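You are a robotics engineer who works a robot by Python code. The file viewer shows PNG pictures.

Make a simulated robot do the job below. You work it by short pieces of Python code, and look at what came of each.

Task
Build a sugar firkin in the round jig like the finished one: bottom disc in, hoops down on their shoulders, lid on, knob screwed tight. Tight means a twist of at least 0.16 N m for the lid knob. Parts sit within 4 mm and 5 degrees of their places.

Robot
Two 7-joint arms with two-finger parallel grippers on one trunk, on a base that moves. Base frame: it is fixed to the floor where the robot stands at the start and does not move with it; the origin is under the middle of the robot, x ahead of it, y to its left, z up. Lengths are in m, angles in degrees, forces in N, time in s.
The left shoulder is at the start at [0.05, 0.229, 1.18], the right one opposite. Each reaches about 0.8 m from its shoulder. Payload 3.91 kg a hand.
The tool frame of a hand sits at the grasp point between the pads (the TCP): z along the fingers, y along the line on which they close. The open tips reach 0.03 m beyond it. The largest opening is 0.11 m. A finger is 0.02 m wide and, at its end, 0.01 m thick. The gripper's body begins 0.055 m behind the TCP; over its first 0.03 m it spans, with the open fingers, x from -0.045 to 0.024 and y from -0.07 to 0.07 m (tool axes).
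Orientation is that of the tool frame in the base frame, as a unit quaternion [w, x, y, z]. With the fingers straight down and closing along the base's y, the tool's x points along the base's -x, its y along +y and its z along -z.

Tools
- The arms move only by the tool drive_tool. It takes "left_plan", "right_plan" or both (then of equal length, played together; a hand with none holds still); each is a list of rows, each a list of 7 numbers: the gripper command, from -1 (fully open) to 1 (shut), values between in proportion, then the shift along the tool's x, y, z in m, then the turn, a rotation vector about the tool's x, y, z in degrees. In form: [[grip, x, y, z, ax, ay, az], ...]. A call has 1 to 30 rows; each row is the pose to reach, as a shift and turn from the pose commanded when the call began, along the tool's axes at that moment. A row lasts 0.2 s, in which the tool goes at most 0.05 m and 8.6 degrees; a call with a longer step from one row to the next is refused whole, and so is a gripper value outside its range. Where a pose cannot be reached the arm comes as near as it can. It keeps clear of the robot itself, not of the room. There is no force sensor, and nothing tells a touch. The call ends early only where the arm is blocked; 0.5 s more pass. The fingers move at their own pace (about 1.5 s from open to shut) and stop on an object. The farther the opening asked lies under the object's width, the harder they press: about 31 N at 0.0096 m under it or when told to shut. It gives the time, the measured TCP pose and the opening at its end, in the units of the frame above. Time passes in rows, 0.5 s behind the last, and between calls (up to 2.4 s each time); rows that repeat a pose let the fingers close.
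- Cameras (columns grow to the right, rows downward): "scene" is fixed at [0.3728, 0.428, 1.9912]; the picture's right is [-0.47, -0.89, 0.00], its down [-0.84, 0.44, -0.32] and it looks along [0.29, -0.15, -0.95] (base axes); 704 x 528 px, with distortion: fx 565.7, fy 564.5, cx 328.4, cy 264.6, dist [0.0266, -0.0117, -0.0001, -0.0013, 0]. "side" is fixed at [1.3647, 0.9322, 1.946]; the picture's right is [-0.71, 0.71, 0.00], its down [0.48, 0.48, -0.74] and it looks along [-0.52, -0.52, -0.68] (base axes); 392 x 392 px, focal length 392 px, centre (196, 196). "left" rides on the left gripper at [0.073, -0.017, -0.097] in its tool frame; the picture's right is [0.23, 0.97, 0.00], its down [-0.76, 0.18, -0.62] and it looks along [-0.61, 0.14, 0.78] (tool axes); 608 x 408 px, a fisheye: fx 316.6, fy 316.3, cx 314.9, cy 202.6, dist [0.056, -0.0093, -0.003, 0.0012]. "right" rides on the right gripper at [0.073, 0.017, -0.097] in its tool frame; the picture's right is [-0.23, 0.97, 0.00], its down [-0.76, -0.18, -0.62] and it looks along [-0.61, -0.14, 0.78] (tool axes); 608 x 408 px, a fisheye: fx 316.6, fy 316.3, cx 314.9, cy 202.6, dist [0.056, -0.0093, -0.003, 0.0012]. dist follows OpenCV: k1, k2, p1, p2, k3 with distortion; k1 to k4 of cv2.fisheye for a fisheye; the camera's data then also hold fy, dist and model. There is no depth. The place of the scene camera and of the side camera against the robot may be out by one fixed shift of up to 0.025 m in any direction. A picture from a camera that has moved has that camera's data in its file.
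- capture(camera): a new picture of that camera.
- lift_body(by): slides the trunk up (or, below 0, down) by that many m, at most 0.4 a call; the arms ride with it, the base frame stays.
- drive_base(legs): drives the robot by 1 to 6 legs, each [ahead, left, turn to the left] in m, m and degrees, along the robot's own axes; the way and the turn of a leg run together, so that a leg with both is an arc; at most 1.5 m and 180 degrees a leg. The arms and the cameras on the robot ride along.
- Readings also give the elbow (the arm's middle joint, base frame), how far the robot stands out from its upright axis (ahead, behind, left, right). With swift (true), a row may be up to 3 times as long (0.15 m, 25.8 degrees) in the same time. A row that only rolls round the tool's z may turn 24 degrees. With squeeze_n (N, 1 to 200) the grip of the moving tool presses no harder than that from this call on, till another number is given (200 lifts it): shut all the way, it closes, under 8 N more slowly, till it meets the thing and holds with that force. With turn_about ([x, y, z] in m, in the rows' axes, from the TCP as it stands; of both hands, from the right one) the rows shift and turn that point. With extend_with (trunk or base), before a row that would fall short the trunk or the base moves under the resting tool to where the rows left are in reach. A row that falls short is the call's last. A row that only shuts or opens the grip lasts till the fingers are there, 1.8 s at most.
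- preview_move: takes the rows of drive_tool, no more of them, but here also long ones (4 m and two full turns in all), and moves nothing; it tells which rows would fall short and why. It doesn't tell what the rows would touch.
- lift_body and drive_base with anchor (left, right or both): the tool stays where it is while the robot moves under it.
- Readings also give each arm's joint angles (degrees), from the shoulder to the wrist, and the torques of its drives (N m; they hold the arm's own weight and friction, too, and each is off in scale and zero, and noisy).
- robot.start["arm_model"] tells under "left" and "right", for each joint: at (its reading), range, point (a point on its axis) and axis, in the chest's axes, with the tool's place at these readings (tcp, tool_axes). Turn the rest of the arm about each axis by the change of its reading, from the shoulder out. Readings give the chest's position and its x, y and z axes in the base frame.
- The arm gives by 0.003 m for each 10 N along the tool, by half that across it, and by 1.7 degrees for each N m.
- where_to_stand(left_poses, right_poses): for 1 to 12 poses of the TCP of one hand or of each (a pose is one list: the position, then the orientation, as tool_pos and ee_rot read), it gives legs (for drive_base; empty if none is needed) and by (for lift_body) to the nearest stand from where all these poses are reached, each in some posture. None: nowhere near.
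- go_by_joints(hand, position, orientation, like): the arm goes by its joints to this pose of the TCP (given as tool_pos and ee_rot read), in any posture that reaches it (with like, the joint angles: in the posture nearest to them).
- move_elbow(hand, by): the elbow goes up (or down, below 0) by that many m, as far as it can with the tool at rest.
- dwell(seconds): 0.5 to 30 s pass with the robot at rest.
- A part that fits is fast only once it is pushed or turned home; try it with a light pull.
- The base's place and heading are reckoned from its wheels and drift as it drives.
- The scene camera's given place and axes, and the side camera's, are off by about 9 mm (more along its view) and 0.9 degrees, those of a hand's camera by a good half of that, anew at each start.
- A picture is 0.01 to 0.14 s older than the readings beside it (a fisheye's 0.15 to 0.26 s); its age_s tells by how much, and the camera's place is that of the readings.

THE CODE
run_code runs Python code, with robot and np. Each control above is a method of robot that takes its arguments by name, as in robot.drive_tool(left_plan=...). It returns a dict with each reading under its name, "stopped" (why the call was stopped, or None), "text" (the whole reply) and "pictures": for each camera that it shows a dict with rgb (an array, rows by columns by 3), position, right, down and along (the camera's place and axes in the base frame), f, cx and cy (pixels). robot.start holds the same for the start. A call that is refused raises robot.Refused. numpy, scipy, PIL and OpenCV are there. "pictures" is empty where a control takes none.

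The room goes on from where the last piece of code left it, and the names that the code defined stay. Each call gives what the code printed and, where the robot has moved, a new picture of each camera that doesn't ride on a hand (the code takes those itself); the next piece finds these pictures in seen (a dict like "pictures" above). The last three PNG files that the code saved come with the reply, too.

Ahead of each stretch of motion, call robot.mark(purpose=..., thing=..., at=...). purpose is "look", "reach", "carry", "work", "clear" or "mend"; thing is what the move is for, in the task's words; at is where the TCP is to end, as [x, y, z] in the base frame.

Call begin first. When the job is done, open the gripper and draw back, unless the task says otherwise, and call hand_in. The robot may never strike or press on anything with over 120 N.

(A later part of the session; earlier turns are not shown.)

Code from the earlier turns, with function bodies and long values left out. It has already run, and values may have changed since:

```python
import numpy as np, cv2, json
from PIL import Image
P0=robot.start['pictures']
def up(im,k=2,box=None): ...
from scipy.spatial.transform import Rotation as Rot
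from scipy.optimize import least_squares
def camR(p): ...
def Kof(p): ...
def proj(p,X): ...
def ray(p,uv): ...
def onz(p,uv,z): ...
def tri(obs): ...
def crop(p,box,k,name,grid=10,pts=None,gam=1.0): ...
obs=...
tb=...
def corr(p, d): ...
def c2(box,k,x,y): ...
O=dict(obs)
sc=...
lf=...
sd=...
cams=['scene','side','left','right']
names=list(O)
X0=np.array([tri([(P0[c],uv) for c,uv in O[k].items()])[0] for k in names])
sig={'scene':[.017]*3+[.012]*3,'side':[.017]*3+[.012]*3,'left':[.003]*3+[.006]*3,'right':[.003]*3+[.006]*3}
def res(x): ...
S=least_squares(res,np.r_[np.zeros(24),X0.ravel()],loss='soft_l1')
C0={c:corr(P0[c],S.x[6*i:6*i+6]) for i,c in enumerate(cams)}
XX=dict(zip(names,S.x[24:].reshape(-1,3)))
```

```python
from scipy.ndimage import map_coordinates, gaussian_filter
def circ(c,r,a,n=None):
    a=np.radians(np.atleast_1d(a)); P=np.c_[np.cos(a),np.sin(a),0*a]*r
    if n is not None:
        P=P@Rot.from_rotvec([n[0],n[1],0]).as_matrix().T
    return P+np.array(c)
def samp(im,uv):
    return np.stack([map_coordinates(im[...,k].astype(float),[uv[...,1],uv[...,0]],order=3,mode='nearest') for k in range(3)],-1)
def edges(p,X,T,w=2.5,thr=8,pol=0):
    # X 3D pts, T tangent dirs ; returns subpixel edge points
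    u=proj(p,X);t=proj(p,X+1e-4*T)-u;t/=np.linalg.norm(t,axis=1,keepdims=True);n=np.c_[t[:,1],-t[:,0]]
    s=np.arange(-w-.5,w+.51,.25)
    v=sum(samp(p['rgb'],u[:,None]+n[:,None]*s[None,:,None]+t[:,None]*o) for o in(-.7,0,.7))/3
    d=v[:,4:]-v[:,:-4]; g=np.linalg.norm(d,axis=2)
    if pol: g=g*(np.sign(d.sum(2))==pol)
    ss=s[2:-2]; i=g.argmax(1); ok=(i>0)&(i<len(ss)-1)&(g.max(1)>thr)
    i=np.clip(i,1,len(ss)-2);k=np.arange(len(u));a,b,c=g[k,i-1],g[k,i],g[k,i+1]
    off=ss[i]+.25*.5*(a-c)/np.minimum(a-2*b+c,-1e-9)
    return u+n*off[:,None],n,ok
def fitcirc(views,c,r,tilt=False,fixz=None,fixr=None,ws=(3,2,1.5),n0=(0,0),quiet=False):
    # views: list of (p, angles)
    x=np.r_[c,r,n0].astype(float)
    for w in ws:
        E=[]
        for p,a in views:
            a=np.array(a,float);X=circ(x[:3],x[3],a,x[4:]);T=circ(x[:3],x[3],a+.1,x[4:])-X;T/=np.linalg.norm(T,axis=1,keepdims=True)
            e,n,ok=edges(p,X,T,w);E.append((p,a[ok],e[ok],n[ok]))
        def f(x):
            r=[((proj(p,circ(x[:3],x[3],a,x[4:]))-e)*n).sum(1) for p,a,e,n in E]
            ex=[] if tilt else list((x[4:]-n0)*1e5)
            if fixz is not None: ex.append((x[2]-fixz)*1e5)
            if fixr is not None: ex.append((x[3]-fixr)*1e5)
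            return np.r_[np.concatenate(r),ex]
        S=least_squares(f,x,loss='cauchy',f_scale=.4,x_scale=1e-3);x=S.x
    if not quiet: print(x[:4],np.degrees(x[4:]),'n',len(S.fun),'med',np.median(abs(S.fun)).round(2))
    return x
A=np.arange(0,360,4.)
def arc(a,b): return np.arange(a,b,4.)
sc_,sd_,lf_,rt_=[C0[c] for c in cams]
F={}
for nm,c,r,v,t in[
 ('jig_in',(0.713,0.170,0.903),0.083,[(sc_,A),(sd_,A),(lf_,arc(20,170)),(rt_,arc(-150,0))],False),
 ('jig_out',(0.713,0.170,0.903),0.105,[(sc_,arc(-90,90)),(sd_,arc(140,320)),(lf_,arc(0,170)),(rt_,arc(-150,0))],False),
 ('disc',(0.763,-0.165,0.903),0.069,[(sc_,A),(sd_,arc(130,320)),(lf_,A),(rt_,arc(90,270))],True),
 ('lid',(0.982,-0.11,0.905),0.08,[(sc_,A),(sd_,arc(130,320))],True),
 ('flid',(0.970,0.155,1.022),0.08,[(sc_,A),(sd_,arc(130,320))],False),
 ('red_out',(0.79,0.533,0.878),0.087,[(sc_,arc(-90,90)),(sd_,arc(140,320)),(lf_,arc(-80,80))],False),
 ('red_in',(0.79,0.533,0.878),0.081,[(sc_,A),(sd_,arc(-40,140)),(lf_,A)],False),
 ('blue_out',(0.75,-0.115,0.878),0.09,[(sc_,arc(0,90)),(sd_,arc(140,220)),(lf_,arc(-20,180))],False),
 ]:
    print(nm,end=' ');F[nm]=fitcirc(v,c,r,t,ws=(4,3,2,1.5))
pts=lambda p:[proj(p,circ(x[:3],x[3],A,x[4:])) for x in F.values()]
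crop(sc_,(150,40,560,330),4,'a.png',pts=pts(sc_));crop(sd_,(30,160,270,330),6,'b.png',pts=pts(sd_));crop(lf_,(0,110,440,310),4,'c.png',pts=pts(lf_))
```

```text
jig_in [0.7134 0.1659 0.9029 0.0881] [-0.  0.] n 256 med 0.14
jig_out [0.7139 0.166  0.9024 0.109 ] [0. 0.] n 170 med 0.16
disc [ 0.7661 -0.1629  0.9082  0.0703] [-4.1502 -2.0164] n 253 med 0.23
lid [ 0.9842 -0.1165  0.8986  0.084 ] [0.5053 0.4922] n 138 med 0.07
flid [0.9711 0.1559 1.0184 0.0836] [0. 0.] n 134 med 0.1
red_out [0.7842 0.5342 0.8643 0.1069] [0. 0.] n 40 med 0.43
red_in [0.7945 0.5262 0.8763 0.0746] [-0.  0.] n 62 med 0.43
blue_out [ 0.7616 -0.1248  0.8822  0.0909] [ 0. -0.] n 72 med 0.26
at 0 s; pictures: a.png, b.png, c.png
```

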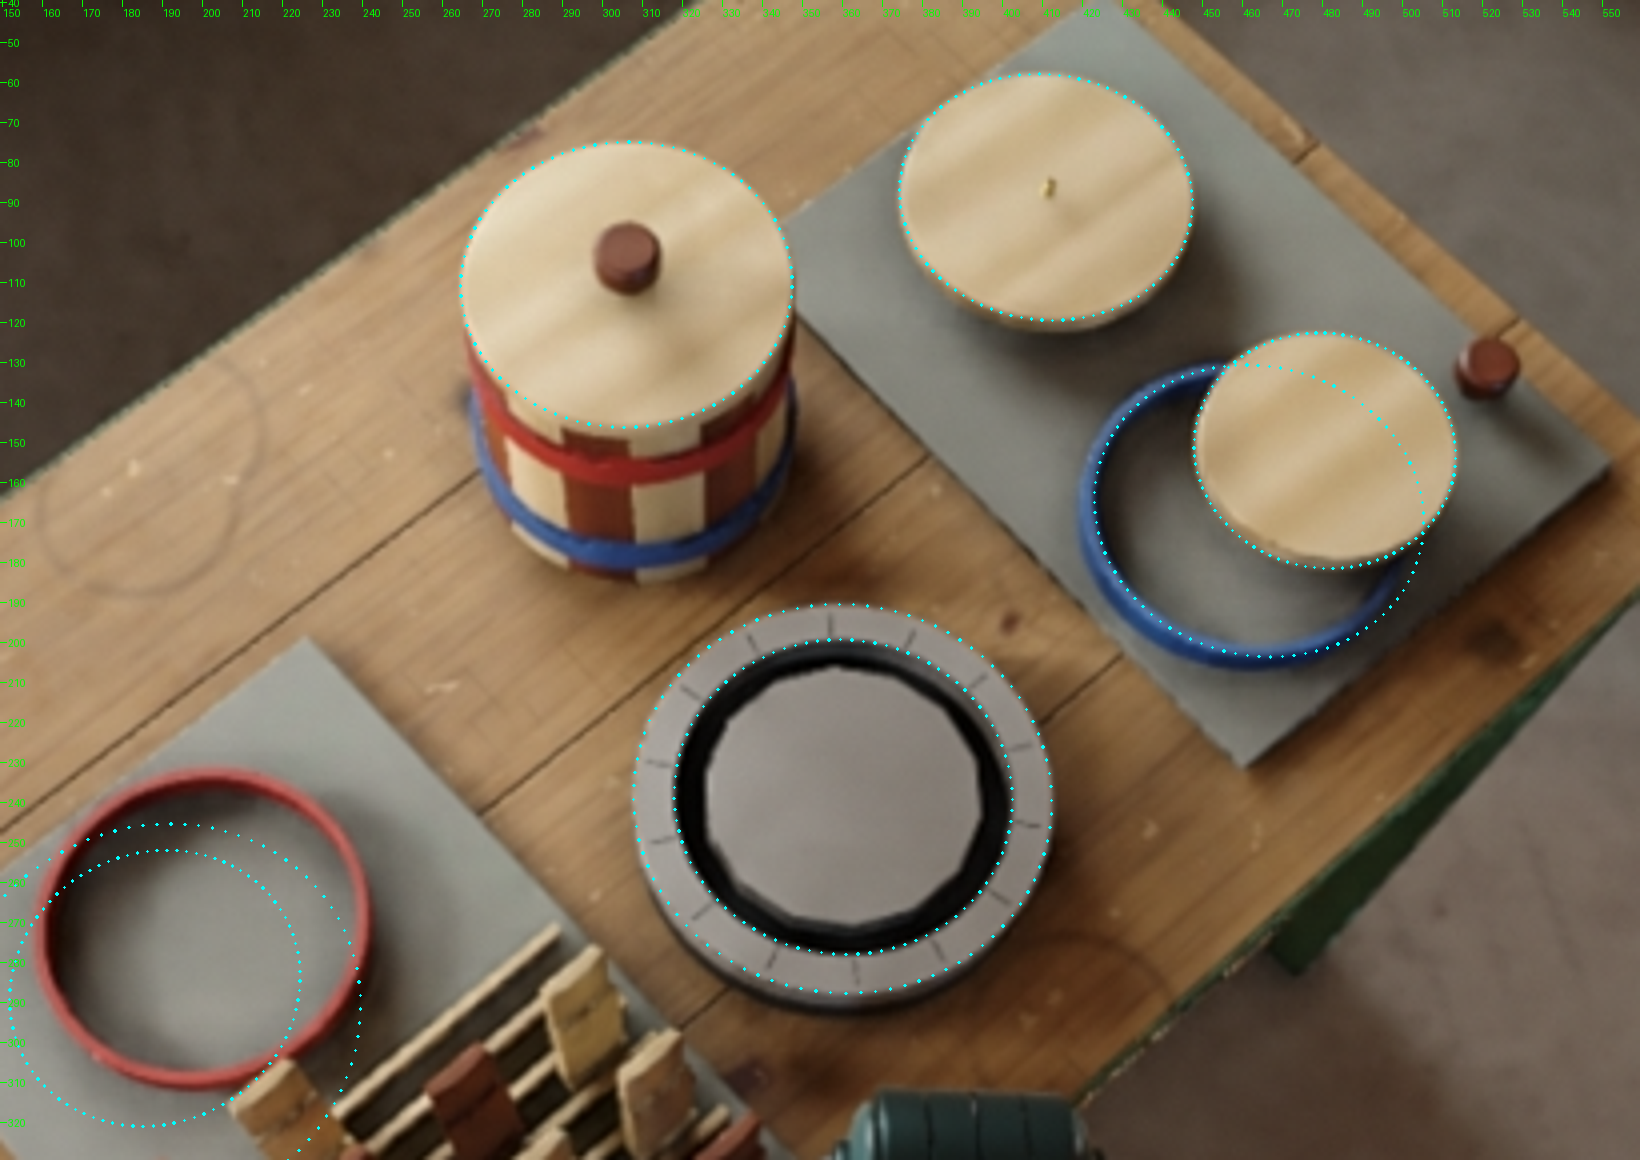

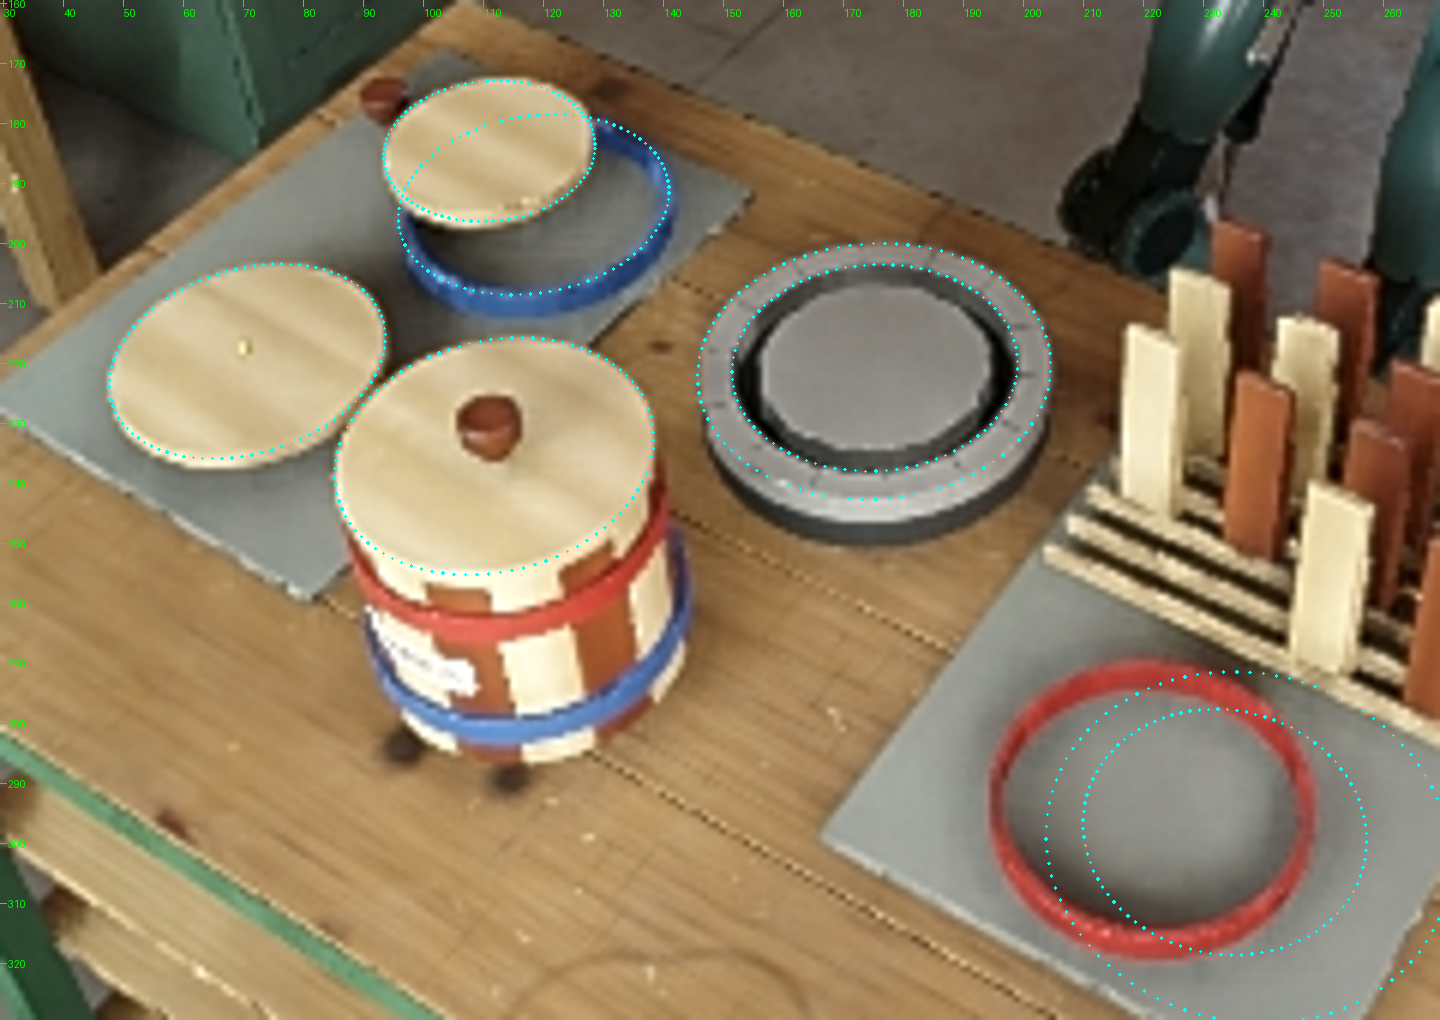

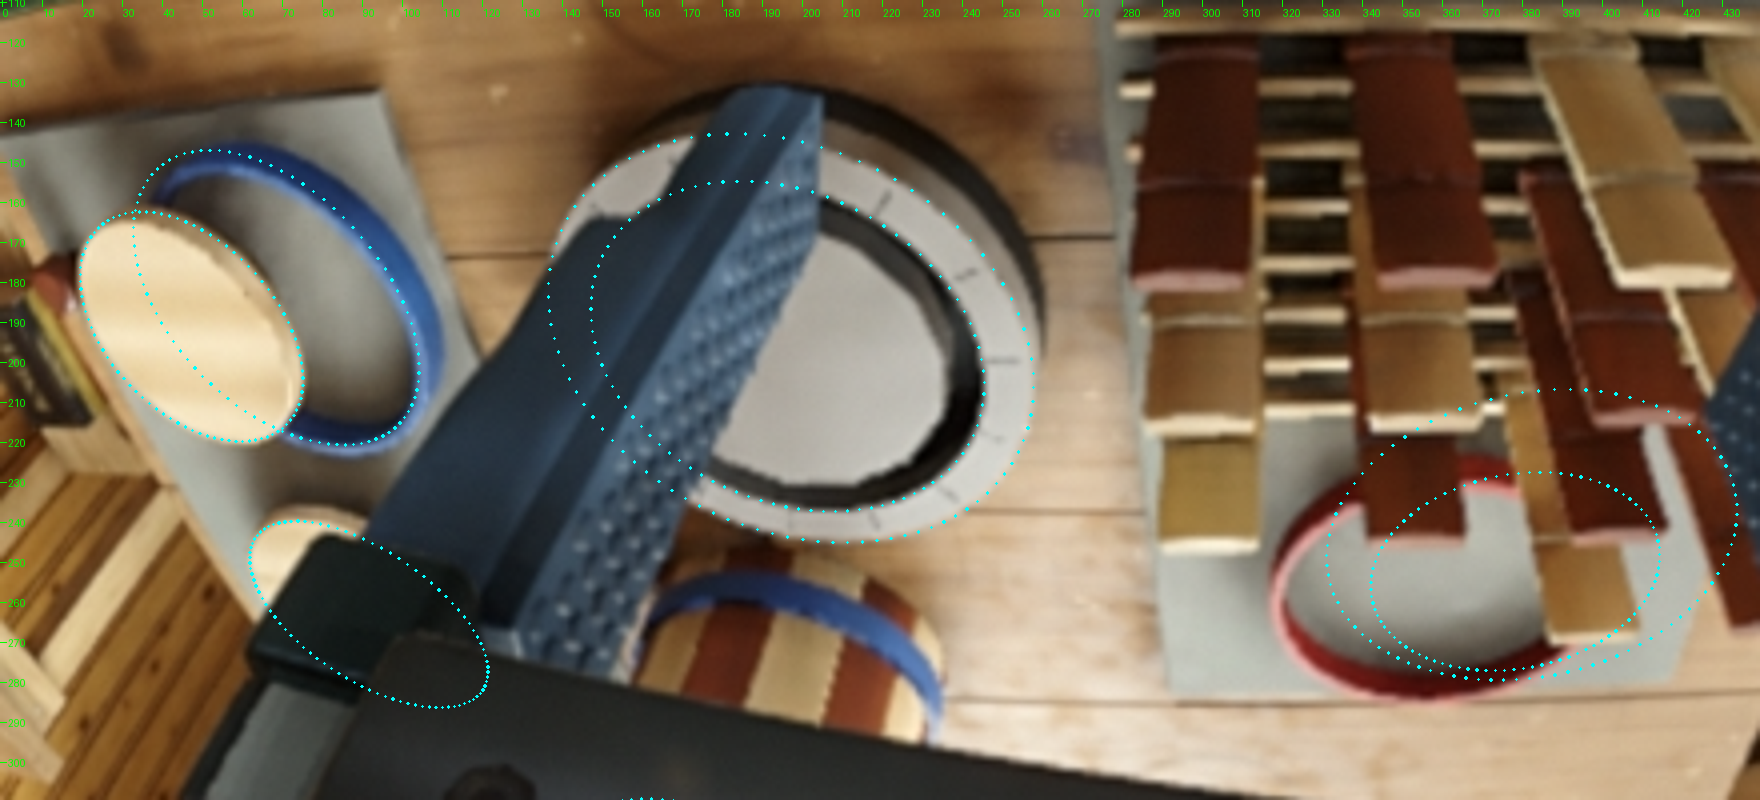

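```python
F['red_in']=fitcirc([(sc_,A),(sd_,arc(-40,140)),(lf_,arc(-80,-10))],onz(sc_,[(200.5,271.5)],0.881)[0],0.083,ws=(2,1.5,1))
F['red_out']=fitcirc([(sc_,arc(-60,60)),(sd_,arc(140,320)),(lf_,arc(-80,40))],onz(sc_,[(200.5,271.5)],0.881)[0],0.089,ws=(2,1.5,1))
F['disc']=fitcirc([(sc_,arc(-130,30)),(sd_,arc(160,320)),(lf_,arc(-140,40)),(rt_,arc(90,270))],(0.766,-0.163,0.912),0.069,tilt=True,ws=(2,1.5,1))
x=F['disc']
ims=[]
for p,box,k in[(sc_,(410,110,540,215),6),(sd_,(80,160,150,220),11),(lf_,(0,135,120,235),6.5),(rt_,(235,210,380,295),5.4)]:
    ims.append(crop(p,box,k,None,gam=0.6,pts=[proj(p,circ(x[:3],x[3],A,x[4:]))]))
def tile(ims,nc,name):
    w=max(i.width for i in ims);h=max(i.height for i in ims);nr=(len(ims)+nc-1)//nc
    T=Image.new('RGB',(w*nc,h*nr))
    for j,i in enumerate(ims): T.paste(i,((j%nc)*w,(j//nc)*h))
    T.save(name)
tile(ims,2,'a.png')
```

```text
[0.8079 0.4909 0.8851 0.0831] [ 0. -0.] n 126 med 0.24
[0.8082 0.4895 0.8833 0.0845] [0. 0.] n 90 med 0.22
[ 0.7664 -0.1642  0.9132  0.0697] [0.8553 0.5366] n 168 med 0.14
at 0 s; pictures: a.png
```

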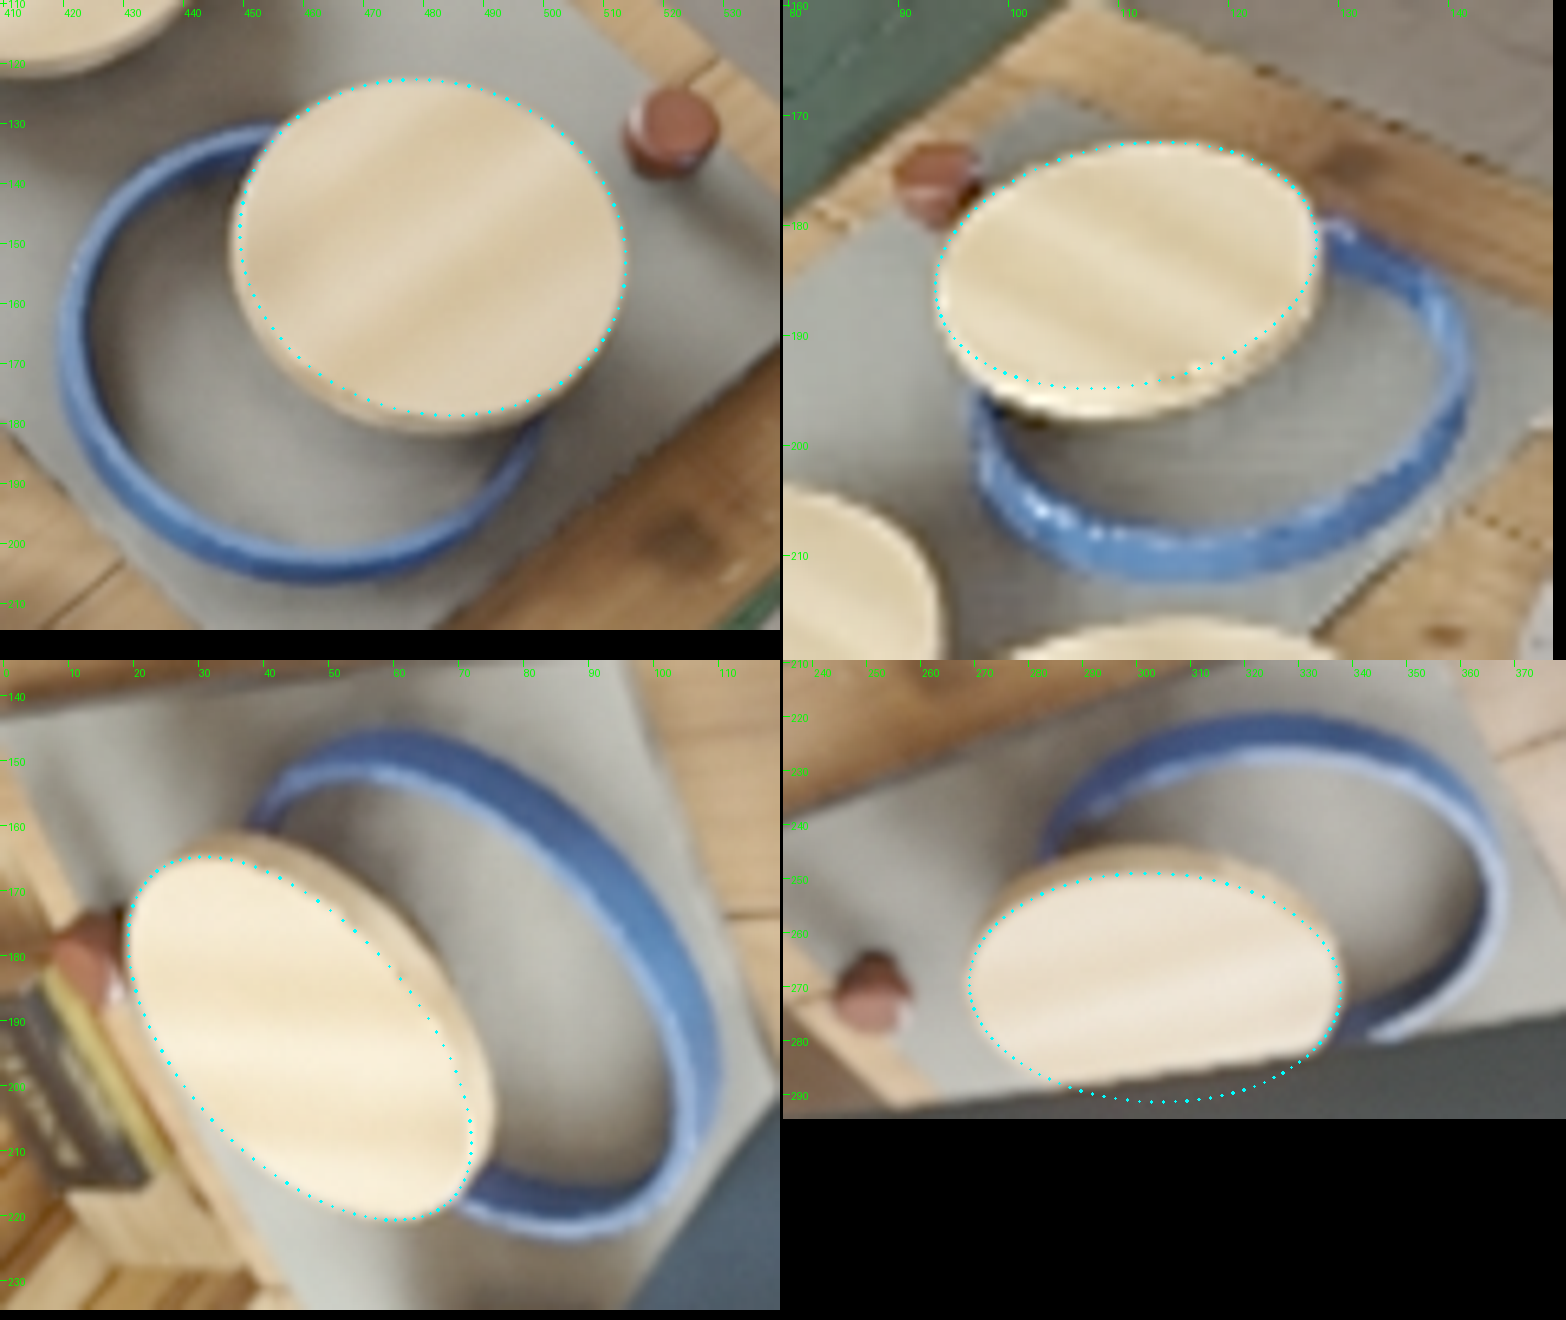

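```python
AM=robot.start['arm_model']
def fk(h,q,full=False):
    m=AM[h];R=np.eye(3);t=np.zeros(3);ax=[];pt=[]
    for i in range(7):
        a=np.array(m['axis'][i]);a=a/np.linalg.norm(a);p=np.array(m['point'][i])
        ax.append(R@a);pt.append(R@p+t)
        Ri=Rot.from_rotvec(a*np.radians(q[i]-m['at'][i])).as_matrix()
        t=R@(p-Ri@p)+t;R=R@Ri
    T=np.array(m['tool_axes']).T;U,_,V=np.linalg.svd(T);T=U@V
    P=R@np.array(m['tcp'])+t
    return (P,R@T,np.array(ax),np.array(pt)) if full else (P,R@T)
def ik(h,P,R,q0,it=80,marg=3):
    rg=np.array(AM[h]['range']);q=np.array(q0,float)
    for _ in range(it):
        p,r,ax,pt=fk(h,q,True)
        e=np.r_[P-p,0.2*Rot.from_matrix(R@r.T).as_rotvec()]
        if np.linalg.norm(e)<2e-4: break
        J=np.vstack([np.cross(ax,p-pt).T,0.2*ax.T])
        W=np.ones(7)
        for _ in range(3):
            Jw=J*W;dq=np.degrees(W*(Jw.T@np.linalg.solve(Jw@Jw.T+1e-4*np.eye(6),e)))
            bad=((q<=rg[:,0]+marg)&(dq<0))|((q>=rg[:,1]-marg)&(dq>0))
            if not bad.any(): break
            W[bad]=0
        dq*=min(1,15/max(abs(dq).max(),1e-9));q=np.clip(q+dq,rg[:,0]+marg,rg[:,1]-marg)
    return q,np.linalg.norm(e)
def Rz(d): return Rot.from_euler('z',d,degrees=True).as_matrix()
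def Ry(d): return Rot.from_euler('y',d,degrees=True).as_matrix()
def Rx(d): return Rot.from_euler('x',d,degrees=True).as_matrix()
DOWN=np.diag([-1.,1,-1])
def Rdown(yaw,pitch=0): return Rz(yaw)@Ry(-pitch)@DOWN   # pitch>0: fingers lean towards heading yaw
x=fitcirc([(sc_,arc(20,220)),(sd_,arc(20,180)),(lf_,arc(0,200)),(rt_,arc(50,200))],onz(sc_,[(459,166.5)],0.883)[0],0.089,ws=(2,1.5,1));F['blue']=x
# reach test in a robot frame with jig at (0.446,0.03)
J=np.array([0.446,0.03,0])
for hz in(1.18,1.23,1.28):
    ch=np.array([0,0,hz]);out=[]
    for z in(1.01,1.19):
        for p in[(-.114,.186),(-.114,.392),(.044,.393)]:
            for yaw in(90,-90):
                q,e=ik('left',J+[p[0],p[1],z]-ch,Rdown(yaw),AM['left']['at']);out.append(e)
    o2=[]
    for z in(1.03,1.19):
        for ph in np.arange(0,360,45):
            yaw=ph-90 if ph<=180 else ph-270
            q,e=ik('left',J+[.075*np.cos(np.radians(ph)),.075*np.sin(np.radians(ph)),z]-ch,Rdown(yaw),AM['left']['at']);o2.append(e)
    o3=[ik('right',J+p-ch,Rdown(0,t),AM['right']['at'])[1] for p,t in[([.193,-.34,.93],0),([-.05,-.447,.9],0),([0,0,1.07],0),([-.2,-.33,.93],45)]]
    print(hz,np.round(out,3),np.round(o2,3),np.round(o3,3),sep='\n')
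```

```text
[ 0.764  -0.1174  0.8869  0.0907] [-0.  0.] n 165 med 0.23
1.18
[0. 0. 0. 0. 0. 0. 0. 0. 0. 0. 0. 0.]
[0.105 0.063 0.029 0.028 0.061 0.103 0.131 0.132 0.103 0.063 0.061 0.041 0.063 0.141 0.171 0.128]
[0.004 0.    0.    0.077]
1.23
[0. 0. 0. 0. 0. 0. 0. 0. 0. 0. 0. 0.]
[0.116 0.073 0.04  0.039 0.072 0.114 0.142 0.143 0.099 0.057 0.024 0.023 0.055 0.096 0.124 0.125]
[0.008 0.    0.    0.057]
1.28
[0. 0. 0. 0. 0. 0. 0. 0. 0. 0. 0. 0.]
[0.131 0.09  0.057 0.056 0.088 0.13  0.159 0.159 0.099 0.057 0.023 0.022 0.055 0.097 0.124 0.125]
[0.014 0.    0.    0.012]
at 0 s; pictures: none, as the robot has not moved
```

```python
rng=np.random.default_rng(0)
def ikm(h,P,R,n=12,seeds=()):
    rg=np.array(AM[h]['range']);best=[]
    for s in list(seeds)+[rng.uniform(rg[:,0]*.8,rg[:,1]*.8) for _ in range(n)]:
        best.append(ik(h,P,R,s))
    best.sort(key=lambda t:(t[1]>3e-4,t[1] if t[1]>3e-4 else -np.min(np.r_[t[0]-rg[:,0],rg[:,1]-t[0]])))
    return best
for hz in(1.18,1.28):
  ch=np.array([0,0,hz])
  for z in(1.03,1.19):
    for ph in np.arange(0,360,90):
        yaw=ph-90 if ph<=180 else ph-270
        b=ikm('left',J+[.075*np.cos(np.radians(ph)),.075*np.sin(np.radians(ph)),z]-ch,Rdown(yaw))
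        print(hz,z,ph,b[0][0].round(0),round(b[0][1],4),fk('left',b[0][0],True)[3][3]+ch)
  for p in[(-.114,.186),(-.114,.392),(.044,.393)]:
        b=ikm('left',J+[p[0],p[1],1.1]-ch,Rdown(90));print(p,b[0][0].round(0),round(b[0][1],4),fk('left',b[0][0],True)[3][3]+ch)
```

```text
1.18 1.03 0 [ 87.  12. -78.  73. -96. 100. 150.] 0.0 [0.3568 0.2764 1.1679]
1.18 1.03 90 [ 108.   31. -106.  102.  -76.   81. -113.] 0.0 [0.3136 0.3716 1.2617]
1.18 1.03 180 [ 75.  18. -67. 111. -97. 112.  -2.] 0.0001 [0.3421 0.3083 1.1102]
1.18 1.03 270 [ 111.    4. -109.   83.  113.  -76.   73.] 0.0 [0.3428 0.23   1.2839]
1.18 1.19 0 [ 109.    8.  -83.   60.  102. -108.  -35.] 0.0002 [0.3417 0.2518 1.2842]
1.18 1.19 90 [ 129.   27. -107.   90.  124.  -93.   58.] 0.0 [0.2755 0.3513 1.3552]
1.18 1.19 180 [ 155.    8. -130.   99.  -25.   72.  -36.] 0.0 [0.192  0.2597 1.4546]
1.18 1.19 270 [ 110.    2.  -80.   70.  -74.  106. -108.] 0.0 [0.3402 0.2218 1.2905]
(-0.114, 0.186) [109.  60. -88. 128. 109. -99. 160.] 0.0 [0.213  0.4871 1.2379]
(-0.114, 0.392) [   7.   95.   11.  116.  102. -104.  117.] 0.0001 [0.0658 0.5377 1.2114]
(0.044, 0.393) [-46. 124.  44.  80. 114. -87. 104.] 0.0 [0.1945 0.4777 1.2974]
1.28 1.03 0 [ 73.  12. -75.  73.  70. -96. -32.] 0.0001 [0.3456 0.2729 1.1953]
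1.28 1.03 90 [  95.   31. -107.  101.  -89.   75. -110.] 0.0 [0.3264 0.3699 1.2966]
1.28 1.03 180 [  56.   17.  -65.  110. -118.  112.  -10.] 0.0 [0.304  0.3047 1.1179]
1.28 1.03 270 [ 87.   6. -97.  82.  88. -82.  77.] 0.0002 [0.3598 0.2403 1.2605]
1.28 1.19 0 [ 120.    7. -121.   71.  128.  -79.  -39.] 0.0 [0.3226 0.2509 1.4273]
1.28 1.19 90 [  93.   30.  -76.   99.   96. -105.   70.] 0.0 [0.3263 0.3694 1.3015]
1.28 1.19 180 [ 89.  19. -70. 108. -85. 109.  -0.] 0.0 [0.3491 0.3127 1.2803]
1.28 1.19 270 [111.   5. -99.  80. 112. -87.  73.] 0.0 [0.3411 0.2366 1.3883]
(-0.114, 0.186) [-43. 131.  38. 132. 105. -62. 156.] 0.0 [0.2075 0.4532 1.4263]
(-0.114, 0.392) [ 54.  93. -53. 120. -88.  90. -63.] 0.0 [0.0553 0.5394 1.291 ]
(0.044, 0.393) [-45. 136.  15.  84. 130. -61.  97.] 0.0 [0.2227 0.4417 1.4263]
at 0 s; pictures: none, as the robot has not moved
```

```python
def q2R(q): return Rot.from_quat([q[1],q[2],q[3],q[0]]).as_matrix()
def R2q(R):
    q=Rot.from_matrix(R).as_quat(); return [float(q[3]),float(q[0]),float(q[1]),float(q[2])]
ST=dict(robot.start)
def upd(r,show=True):
    for k,v in r.items():
        if k!='pictures': ST[k]=v
    if show:
        print('t',r.get('time_s'),'stopped',r.get('stopped'))
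        for h in('left','right'):
            if h+'_tool_pos' in r: print(' ',h,r[h+'_tool_pos'],r[h+'_ee_rot'],'w',r[h+'_width'],r.get(h+'_joint angles'))
    return r
def pose(h): return np.array(ST[h+'_tool_pos'],float),q2R(ST[h+'_ee_rot'])
th=np.radians(14.2);ex=np.array([np.cos(th),np.sin(th)]);ey=np.array([-ex[1],ex[0]])
tgt=np.array([0.7135,0.166])-0.45*ex-0.01*ey-np.array([0.0008,0.0023])
V=np.array([[np.sin(th),-(1-np.cos(th))],[1-np.cos(th),np.sin(th)]])/th
leg=np.linalg.solve(V,tgt);print(tgt,leg)
e=tgt+Rz(14.2)[:2,:2]@np.array([0.35,-0.046])
robot.mark(purpose='reach',thing='bottom disc',at=[float(e[0]),float(e[1]),1.22])
r=upd(robot.drive_base(legs=[[float(leg[0]),float(leg[1]),14.2]]));print(r['text'])
V1={c:robot.capture(camera=c)['pictures'][c] for c in('left','right')}
up(V1['left']['rgb']).save('l.png'); up(V1['right']['rgb']).save('r.png')
```

```text
[0.2789 0.0436] [0.2829 0.0088]
t 2.3 stopped None
  left [0.6373, 0.4481, 1.2123] [0.0, -0.118, 0.993, 0.0] w 0.1101 [-29.1, 132.6, 44.5, 91.6, 126.6, -95.0, 29.8]
  right [0.6359, 0.0792, 1.2206] [0.001, -0.118, 0.993, 0.0] w 0.11 [110.7, 20.8, -69.7, 100.8, -64.0, 111.7, -91.3]
time_s: 2.3
left_tool_pos: [0.6373, 0.4481, 1.2123]
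left_ee_rot: [0.0, -0.118, 0.993, 0.0]
left_width: 0.1101
left_joint angles: [-29.1, 132.6, 44.5, 91.6, 126.6, -95.0, 29.8]
left_joint torques: [7.78, 5.51, 3.96, -3.54, 0.03, 0.11, 0.06]
left_elbow: [0.3465, 0.5122, 1.3641]
right_tool_pos: [0.6359, 0.0792, 1.2206]
right_ee_rot: [0.001, -0.118, 0.993, 0.0]
right_width: 0.11
right_joint angles: [110.7, 20.8, -69.7, 100.8, -64.0, 111.7, -91.3]
right_joint torques: [11.66, 1.19, 5.55, -1.82, 0.08, 0.06, -0.08]
right_elbow: [0.6736, -0.1957, 1.291]
trunk travel left (down, up): [-0.4, 0.103]
robot x, y, heading: [0.2846, 0.0421, 13.5]
stands out: [0.483, 0.295, 0.521, 0.384]
chest position: [0.2859, 0.0423, 1.1803]
chest axes: [[0.9724, 0.2335, -0.0005], [-0.2335, 0.9724, -0.0001], [0.0004, 0.0002, 1.0]]
at 2 s; pictures: scene, side, l.png, r.png
```

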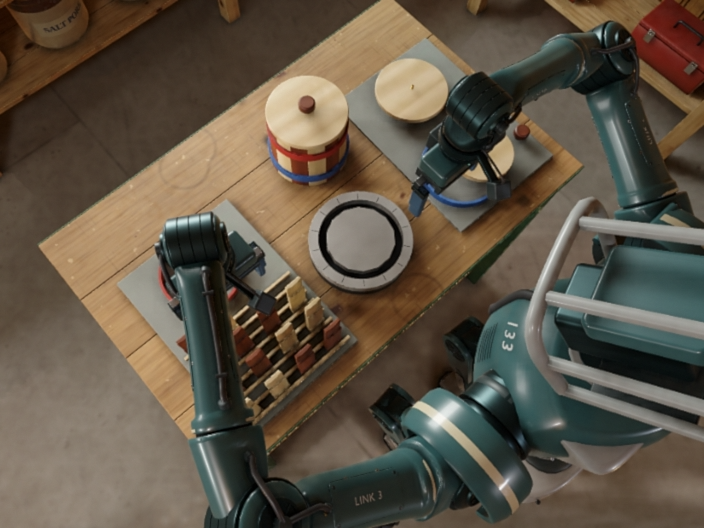

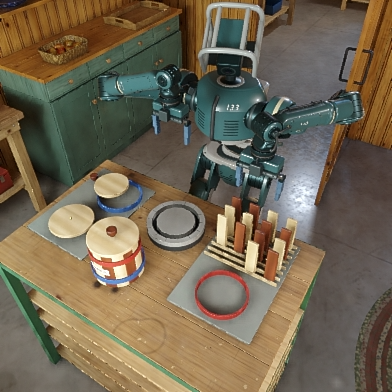

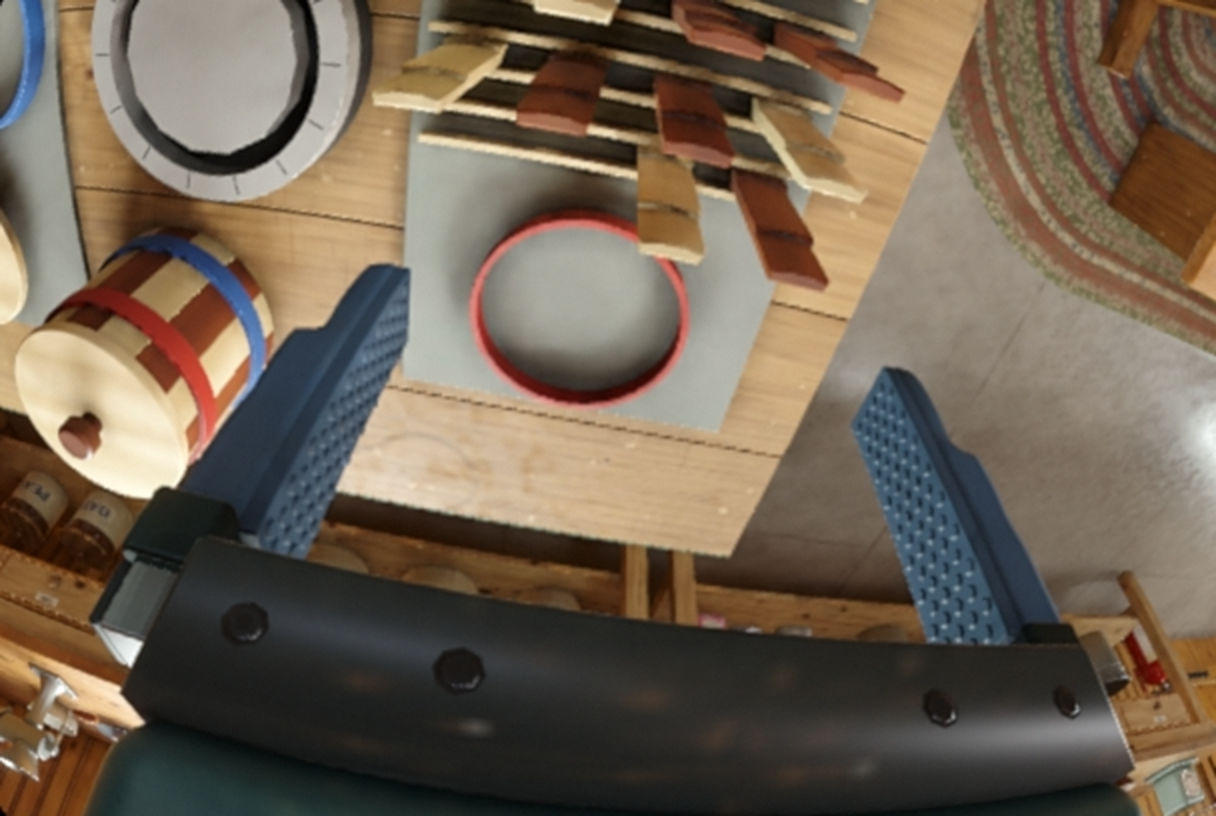

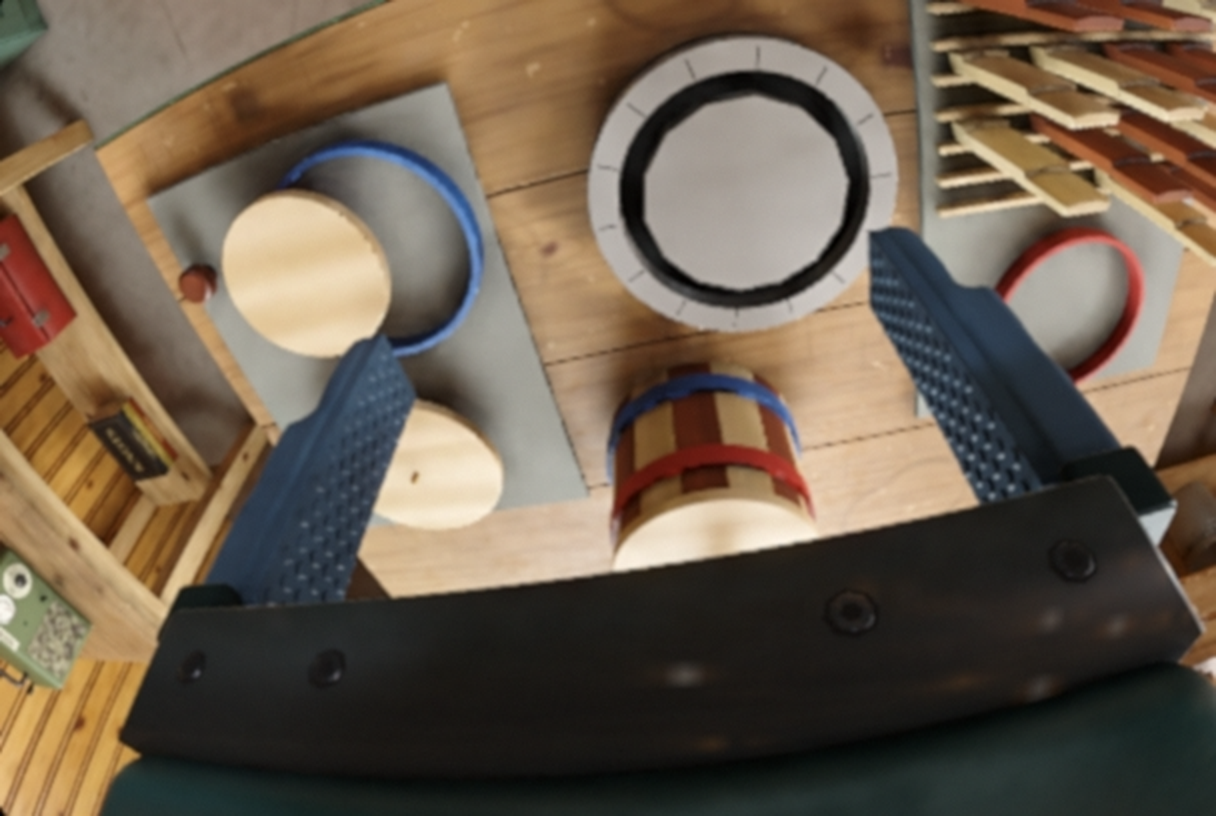

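```python
from scipy.interpolate import CubicSpline, PchipInterpolator
from scipy.spatial.transform import Slerp
B0=np.array([0.2846,0.0421,0]);HD=13.5
def W(p): return B0+Rz(HD)@np.array(p,float)      # robot frame -> base frame
def Wi(p): return Rz(-HD)@(np.array(p,float)-B0)
def RD(yaw,pitch=0): return Rdown(yaw+HD,pitch)
def ease(n,a=0.3):
    t=np.linspace(0,1,n+1)[1:]
    tt=np.linspace(0,1,400);v=np.minimum(1,np.minimum(tt,1-tt)/a+.12);c=np.r_[0,np.cumsum((v[1:]+v[:-1])/2)];c/=c[-1]
    return np.interp(t,tt,c)
def dense(wps,rnd=0.04,M=60):
    # wps: list of (P,R[,rotvec from previous, world]) ; corners rounded by quadratic blends
    Ps=[np.array(w[0],float) for w in wps];Rs=[w[1] for w in wps];n=len(wps)-1
    rv=[np.array(wps[i+1][2],float) if len(wps[i+1])>2 and wps[i+1][2] is not None else Rot.from_matrix(Rs[i+1]@Rs[i].T).as_rotvec() for i in range(n)]
    def at(i,t):
        if len(wps[i+1])>2 and wps[i+1][2] is not None:
            Rm=Rot.from_rotvec(rv[i]).as_matrix()@Rs[i]; fix=Rot.from_matrix(Rs[i+1]@Rm.T).as_rotvec()
            return Ps[i]+(Ps[i+1]-Ps[i])*t, Rot.from_rotvec(fix*t).as_matrix()@Rot.from_rotvec(rv[i]*t).as_matrix()@Rs[i]
        return Ps[i]+(Ps[i+1]-Ps[i])*t, Rot.from_rotvec(rv[i]*t).as_matrix()@Rs[i]
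    L=[max(np.linalg.norm(Ps[i+1]-Ps[i]),1e-6) for i in range(n)]
    rr=np.broadcast_to(rnd,(max(n-1,1),))
    out=[]
    for i in range(n):
        a=min(rr[i-1]/L[i],.5) if i>0 else 0; b=min(rr[i]/L[i],.5) if i<n-1 else 0
        for t in np.linspace(a,1-b,M): out.append(at(i,t))
        if i<n-1:
            c=min(rr[i]/L[i+1],.5)
            for s in np.linspace(0,1,M//2)[1:-1]:
                p1,r1=at(i,1-b+b*s);p2,r2=at(i+1,c*s)
                out.append((p1*(1-s)+p2*s,Rot.from_rotvec(Rot.from_matrix(r2@r1.T).as_rotvec()*s).as_matrix()@r1))
    return out
def cost(D,v,w,wz):
    c=[0]
    for (p0,r0),(p1,r1) in zip(D[:-1],D[1:]):
        d=np.degrees(Rot.from_matrix(r0.T@r1).as_rotvec())
        vv=v(p0) if callable(v) else v
        c.append(c[-1]+max(np.linalg.norm(p1-p0)/vv,np.hypot(np.hypot(d[0],d[1])/w,d[2]/wz),1e-9))
    return np.array(c)
def pick(D,c,s):
    i=min(np.searchsorted(c,s,'right')-1,len(D)-2);t=np.clip((s-c[i])/(c[i+1]-c[i]),0,1)
    return D[i][0]*(1-t)+D[i+1][0]*t, Rot.from_rotvec(Rot.from_matrix(D[i+1][1]@D[i][1].T).as_rotvec()*t).as_matrix()@D[i][1]
def nrows(c,a=0.3):
    for n in range(1,200):
        if np.diff(np.r_[0,ease(n,min(a,3/n))]).max()*c[-1]<=1: return n
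def path(wps,v=0.045,w=8.0,wz=8.0,rnd=0.04,n=None):
    D=dense(wps,rnd);c=cost(D,v,w,wz);n=n or nrows(c)
    return [pick(D,c,s*c[-1]) for s in ease(n,min(.3,3/n))]
def G(wd): return float(np.clip(1-2*wd/0.11,-1,1))
GR={'left':-1.,'right':-1.}
def torows(ps,ref,g):
    P,R=ref;g=np.broadcast_to(g,(len(ps),))
    return [[float(gi)]+[float(x) for x in R.T@(p-P)]+[float(x) for x in np.degrees(Rot.from_matrix(R.T@r).as_rotvec())] for (p,r),gi in zip(ps,g)]
def ikpath(h,ps,q=None):
    q=np.array(ST[h+'_joint angles'] if q is None else q);ch=np.array(ST['chest position']);Rc=np.array(ST['chest axes']).T;o=[]
    for p,r in ps:
        q,e=ik(h,Rc.T@(p-ch),Rc.T@r,q);o.append(np.r_[q,e*1000])
    return np.array(o)
disc0=Wi([0.7664,-0.1642,0.913]);print(disc0)
hd=50;Pl=W(disc0-0.18*np.array([np.cos(np.radians(hd)),np.sin(np.radians(hd)),0]));Pl[2]=0.945
ps=path([pose('right'),(W([0.34,-0.38,1.12]),RD(35,35)),(Pl,RD(hd,52))],rnd=0.12)
print(len(ps));print(ikpath('right',ps).round(0))
rows=torows(ps,pose('right'),-1)
print(robot.preview_move(right_plan=rows)['text'])
```

```text
[ 0.4203 -0.3131  0.913 ]
15
[[ 110.   23.  -69.  104.  -65.  111.  -93.    0.]
 [ 109.   28.  -68.  109.  -67.  111.  -96.    0.]
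 [ 106.   37.  -66.  116.  -69.  110. -102.    0.]
 [ 103.   46.  -63.  123.  -72.  108. -110.    0.]
 [  99.   57.  -60.  128.  -74.  105. -121.    0.]
 [  94.   69.  -56.  132.  -76.  100. -134.    0.]
 [  89.   82.  -54.  133.  -76.   92. -150.    0.]
 [  84.   95.  -56.  133.  -74.   81. -166.    0.]
 [ 167.  106. -134.  135.  -83.   93. -169.   24.]
 [ 167.  113. -134.  136.  -89.   96. -169.   59.]
 [   5.  143.  -49.  125. -154.  -35. -116.    0.]
 [   6.  134.  -55.  121. -157.  -37. -123.    0.]
 [   7.  125.  -59.  115. -159.  -40. -130.    0.]
 [   8.  120.  -62.  111. -160.  -42. -133.    0.]
 [   8.  117.  -63.  108. -161.  -44. -135.    0.]]
right hand would fall short: row 9, 10, 11, 12, 13, 14, 15 (row 9: joint 7 at its end (1 is at the shoulder); short by 0.023 m and 3.0 degrees; another posture of the arm reaches the last pose; with extend_with the robot looks for a place from which the rows are in reach)
at 2 s; pictures: scene, side
```

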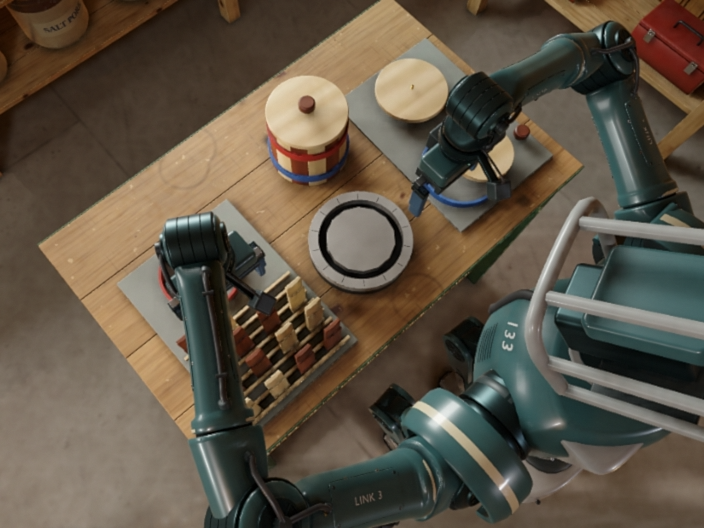

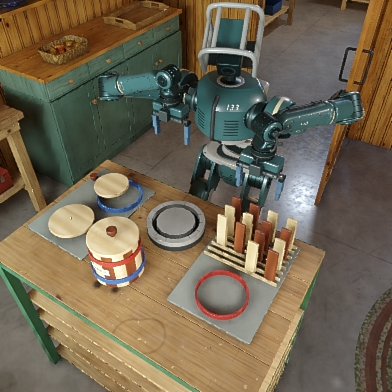

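```python
def u2(d): return np.array([np.cos(np.radians(d)),np.sin(np.radians(d)),0])
for hd in(30,50,70):
  for roll in(90,-90):
    Pl=W(disc0-0.19*u2(hd));Pl[2]=0.945
    Rl=RD(hd,62)@Rz(roll)
    ps=path([pose('right'),(W([0.36,-0.40,1.10]),RD(hd,30)@Rz(roll)),(Pl,Rl)],rnd=0.12)
    o=ikpath('right',ps);print(hd,roll,len(ps),o[-1].round(0),o[:,7].max().round(1),'cam',Wi(Pl+Rl@[.073,.017,-.097]))
    print('   ',robot.preview_move(right_plan=torows(ps,pose('right'),-1))['text'][:300])
```

```text
30 90 15 [ 104.  142. -125.  127.  -54.   39. -165.    0.] 0.1 cam [ 0.152  -0.3837  1.0055]
    every row is in reach
30 -90 21 [ 107.   77. -144.  141. -161.   66. -169.  227.] 226.6 cam [ 0.2112 -0.5181  0.9755]
    right hand would fall short: row 10, 11, 12, 13, 14, 15, 16, 17, 18, 19, 20, 21 (row 10: joint 7 at its end (1 is at the shoulder); short by 0.019 m and 6.0 degrees; another posture of the arm reaches the last pose; with extend_with the robot looks for a place from which the rows are in reach)
50 90 15 [ 133.  133. -130.  103.  -58.   73. -169.    0.] 0.2 cam [ 0.1924 -0.4712  1.0055]
    every row is in reach
50 -90 23 [ 111.   77. -144.  141. -161.   63. -169.  285.] 284.6 cam [ 0.2939 -0.5773  0.9755]
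    right hand would fall short: row 10, 11, 12, 13, 14, 15, 16, 17, 18, 19, 20, 21, 22, 23 (row 10: joint 6, 7 at its end (1 is at the shoulder); short by 0.008 m and 3.0 degrees; another posture of the arm reaches the last pose; with extend_with the robot looks for a place from which the rows are in r
70 90 15 [ 167.  128. -144.   83.  -68.   99. -169.   26.] 25.6 cam [ 0.2602 -0.5396  1.0055]
    right hand would fall short: row 14, 15 (row 14: joint 3, 7 at its end (1 is at the shoulder); short by 0.026 m and 5.0 degrees; another posture of the arm reaches the last pose; with extend_with the robot looks for a place from which the rows are in reach)
70 -90 26 [  85.   61. -144.   25. -161. -112. -169.  183.] 321.3 cam [ 0.3919 -0.6046  0.9755]
    right hand would fall short: row 11, 12, 13, 14, 15, 16, 17, 18, 19, 20, 21, 22, 23, 24, 25, 26 (row 11: joint 6, 7 at its end (1 is at the shoulder); short by 0.015 m and 6.0 degrees; another posture of the arm reaches the last pose; with extend_with the robot looks for a place from which the rows
at 2 s; pictures: scene, side
```

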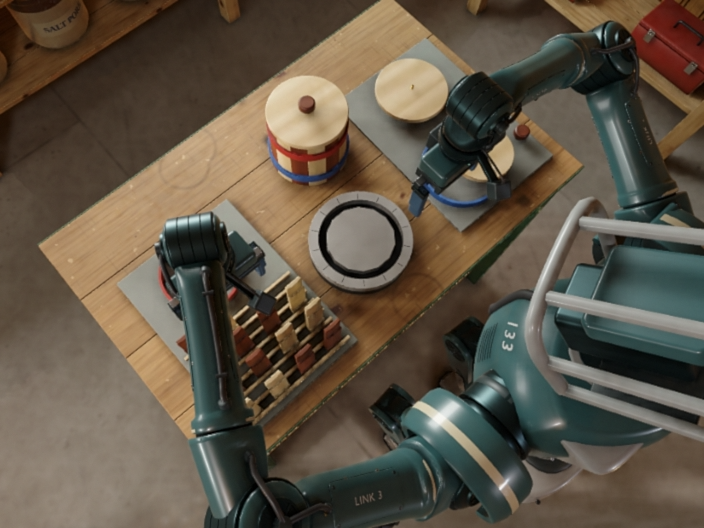

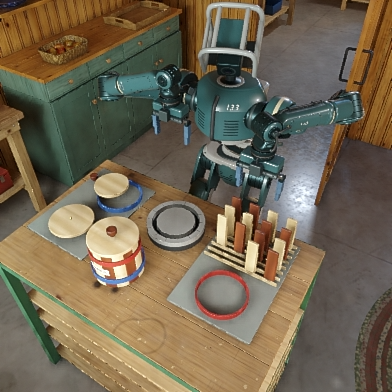

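```python
def zrot(d): return np.array([0,0,np.radians(d)])
hd=80;Pl=W(disc0-0.17*u2(hd));Pl[2]=0.96
wps=[pose('right'),(W([0.43,-0.42,1.13]),RD(-215,5),zrot(-215)),(Pl,RD(hd,45),zrot(-65))]
ps=path(wps,rnd=0.15,wz=8.3,w=8.3)
o=ikpath('right',ps);print(len(ps));print(o[::3].round(0),o[-1].round(0))
b=ikm('right',Wi(Pl)-[0,0,1.18],Rdown(hd,45),seeds=[ST['right_joint angles']],n=20)
for q,e in b[:8]: print(q.round(0),round(e,4),fk('right',q,True)[3][3]+[0,0,1.18])
```

```text
38
[[ 111.   21.  -70.  101.  -64.  112.  -89.    0.]
 [ 111.   29.  -73.  104.  -63.  110.  -73.    0.]
 [ 112.   37.  -76.  107.  -63.  109.  -55.    0.]
 [ 113.   44.  -80.  108.  -63.  109.  -38.    0.]
 [ 114.   51.  -83.  108.  -65.  108.  -22.    0.]
 [ 114.   57.  -87.  107.  -67.  109.   -5.    0.]
 [ 115.   61.  -90.  104.  -69.  109.   11.    0.]
 [ 115.   66.  -92.  101.  -71.  108.   27.    0.]
 [ 113.   70.  -95.   97.  -72.  107.   42.    0.]
 [ 111.   75.  -97.   93.  -71.  103.   57.    0.]
 [ 107.   81.  -99.   89.  -67.   95.   70.    0.]
 [ 101.   86. -103.   85.  -56.   85.   77.    0.]
 [  94.   87. -108.   77.  -42.   80.   78.    0.]] [  93.   87. -109.   76.  -40.   80.   78.    0.]
[ 16.  83. -24.  76. -50.  85.  83.] 0.0 [ 0.0805 -0.5357  1.1412]
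[ 15.  83. -22.  76. -50.  85.  83.] 0.0 [ 0.0802 -0.5354  1.1388]
[ 12.  82. -18.  76. 128. -86. -96.] 0.0 [ 0.0796 -0.5347  1.1335]
[-38. 115.  -8.  76.  -4.  71.  55.] 0.0 [ 0.1436 -0.5118  1.2679]
[  50.   86.  -63.   76.  137.  -81. -100.] 0.0 [ 0.0845 -0.5372  1.1629]
[  6.  70.   4.  76. 113. -96. -90.] 0.0 [ 0.0818 -0.5204  1.0772]
[ -50.  136.  -29.   76. -147.  -77. -148.] 0.0 [ 0.2287 -0.4499  1.3056]
[ -48.  133.  -25.   76. -154.  -75. -144.] 0.0 [ 0.2126 -0.4628  1.304 ]
at 2 s; pictures: none, as the robot has not moved
```

```python
for row in([-1,0.03,0,0,0,0,20],[-1,0.03,0,0,1,0,20],[-1,0.03,0,0,4,0,20],[-1,0.03,0,0,0.3,0,20],[-1,0,0,0,0,0,20]):
    try:
        robot.drive_tool(right_plan=[row,[-1,0,0,-0.9,0,0,0]]);print('moved!')
    except robot.Refused as e: print(row,e)
```

```text
[-1, 0.03, 0, 0, 0, 0, 20] row 1 steps farther than a row can; nothing moved
[-1, 0.03, 0, 0, 1, 0, 20] row 1 steps farther than a row can; nothing moved
[-1, 0.03, 0, 0, 4, 0, 20] row 1 steps farther than a row can; nothing moved
[-1, 0.03, 0, 0, 0.3, 0, 20] row 1 steps farther than a row can; nothing moved
[-1, 0, 0, 0, 0, 0, 20] row 2 steps farther than a row can; nothing moved
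at 2 s; pictures: scene, side
```

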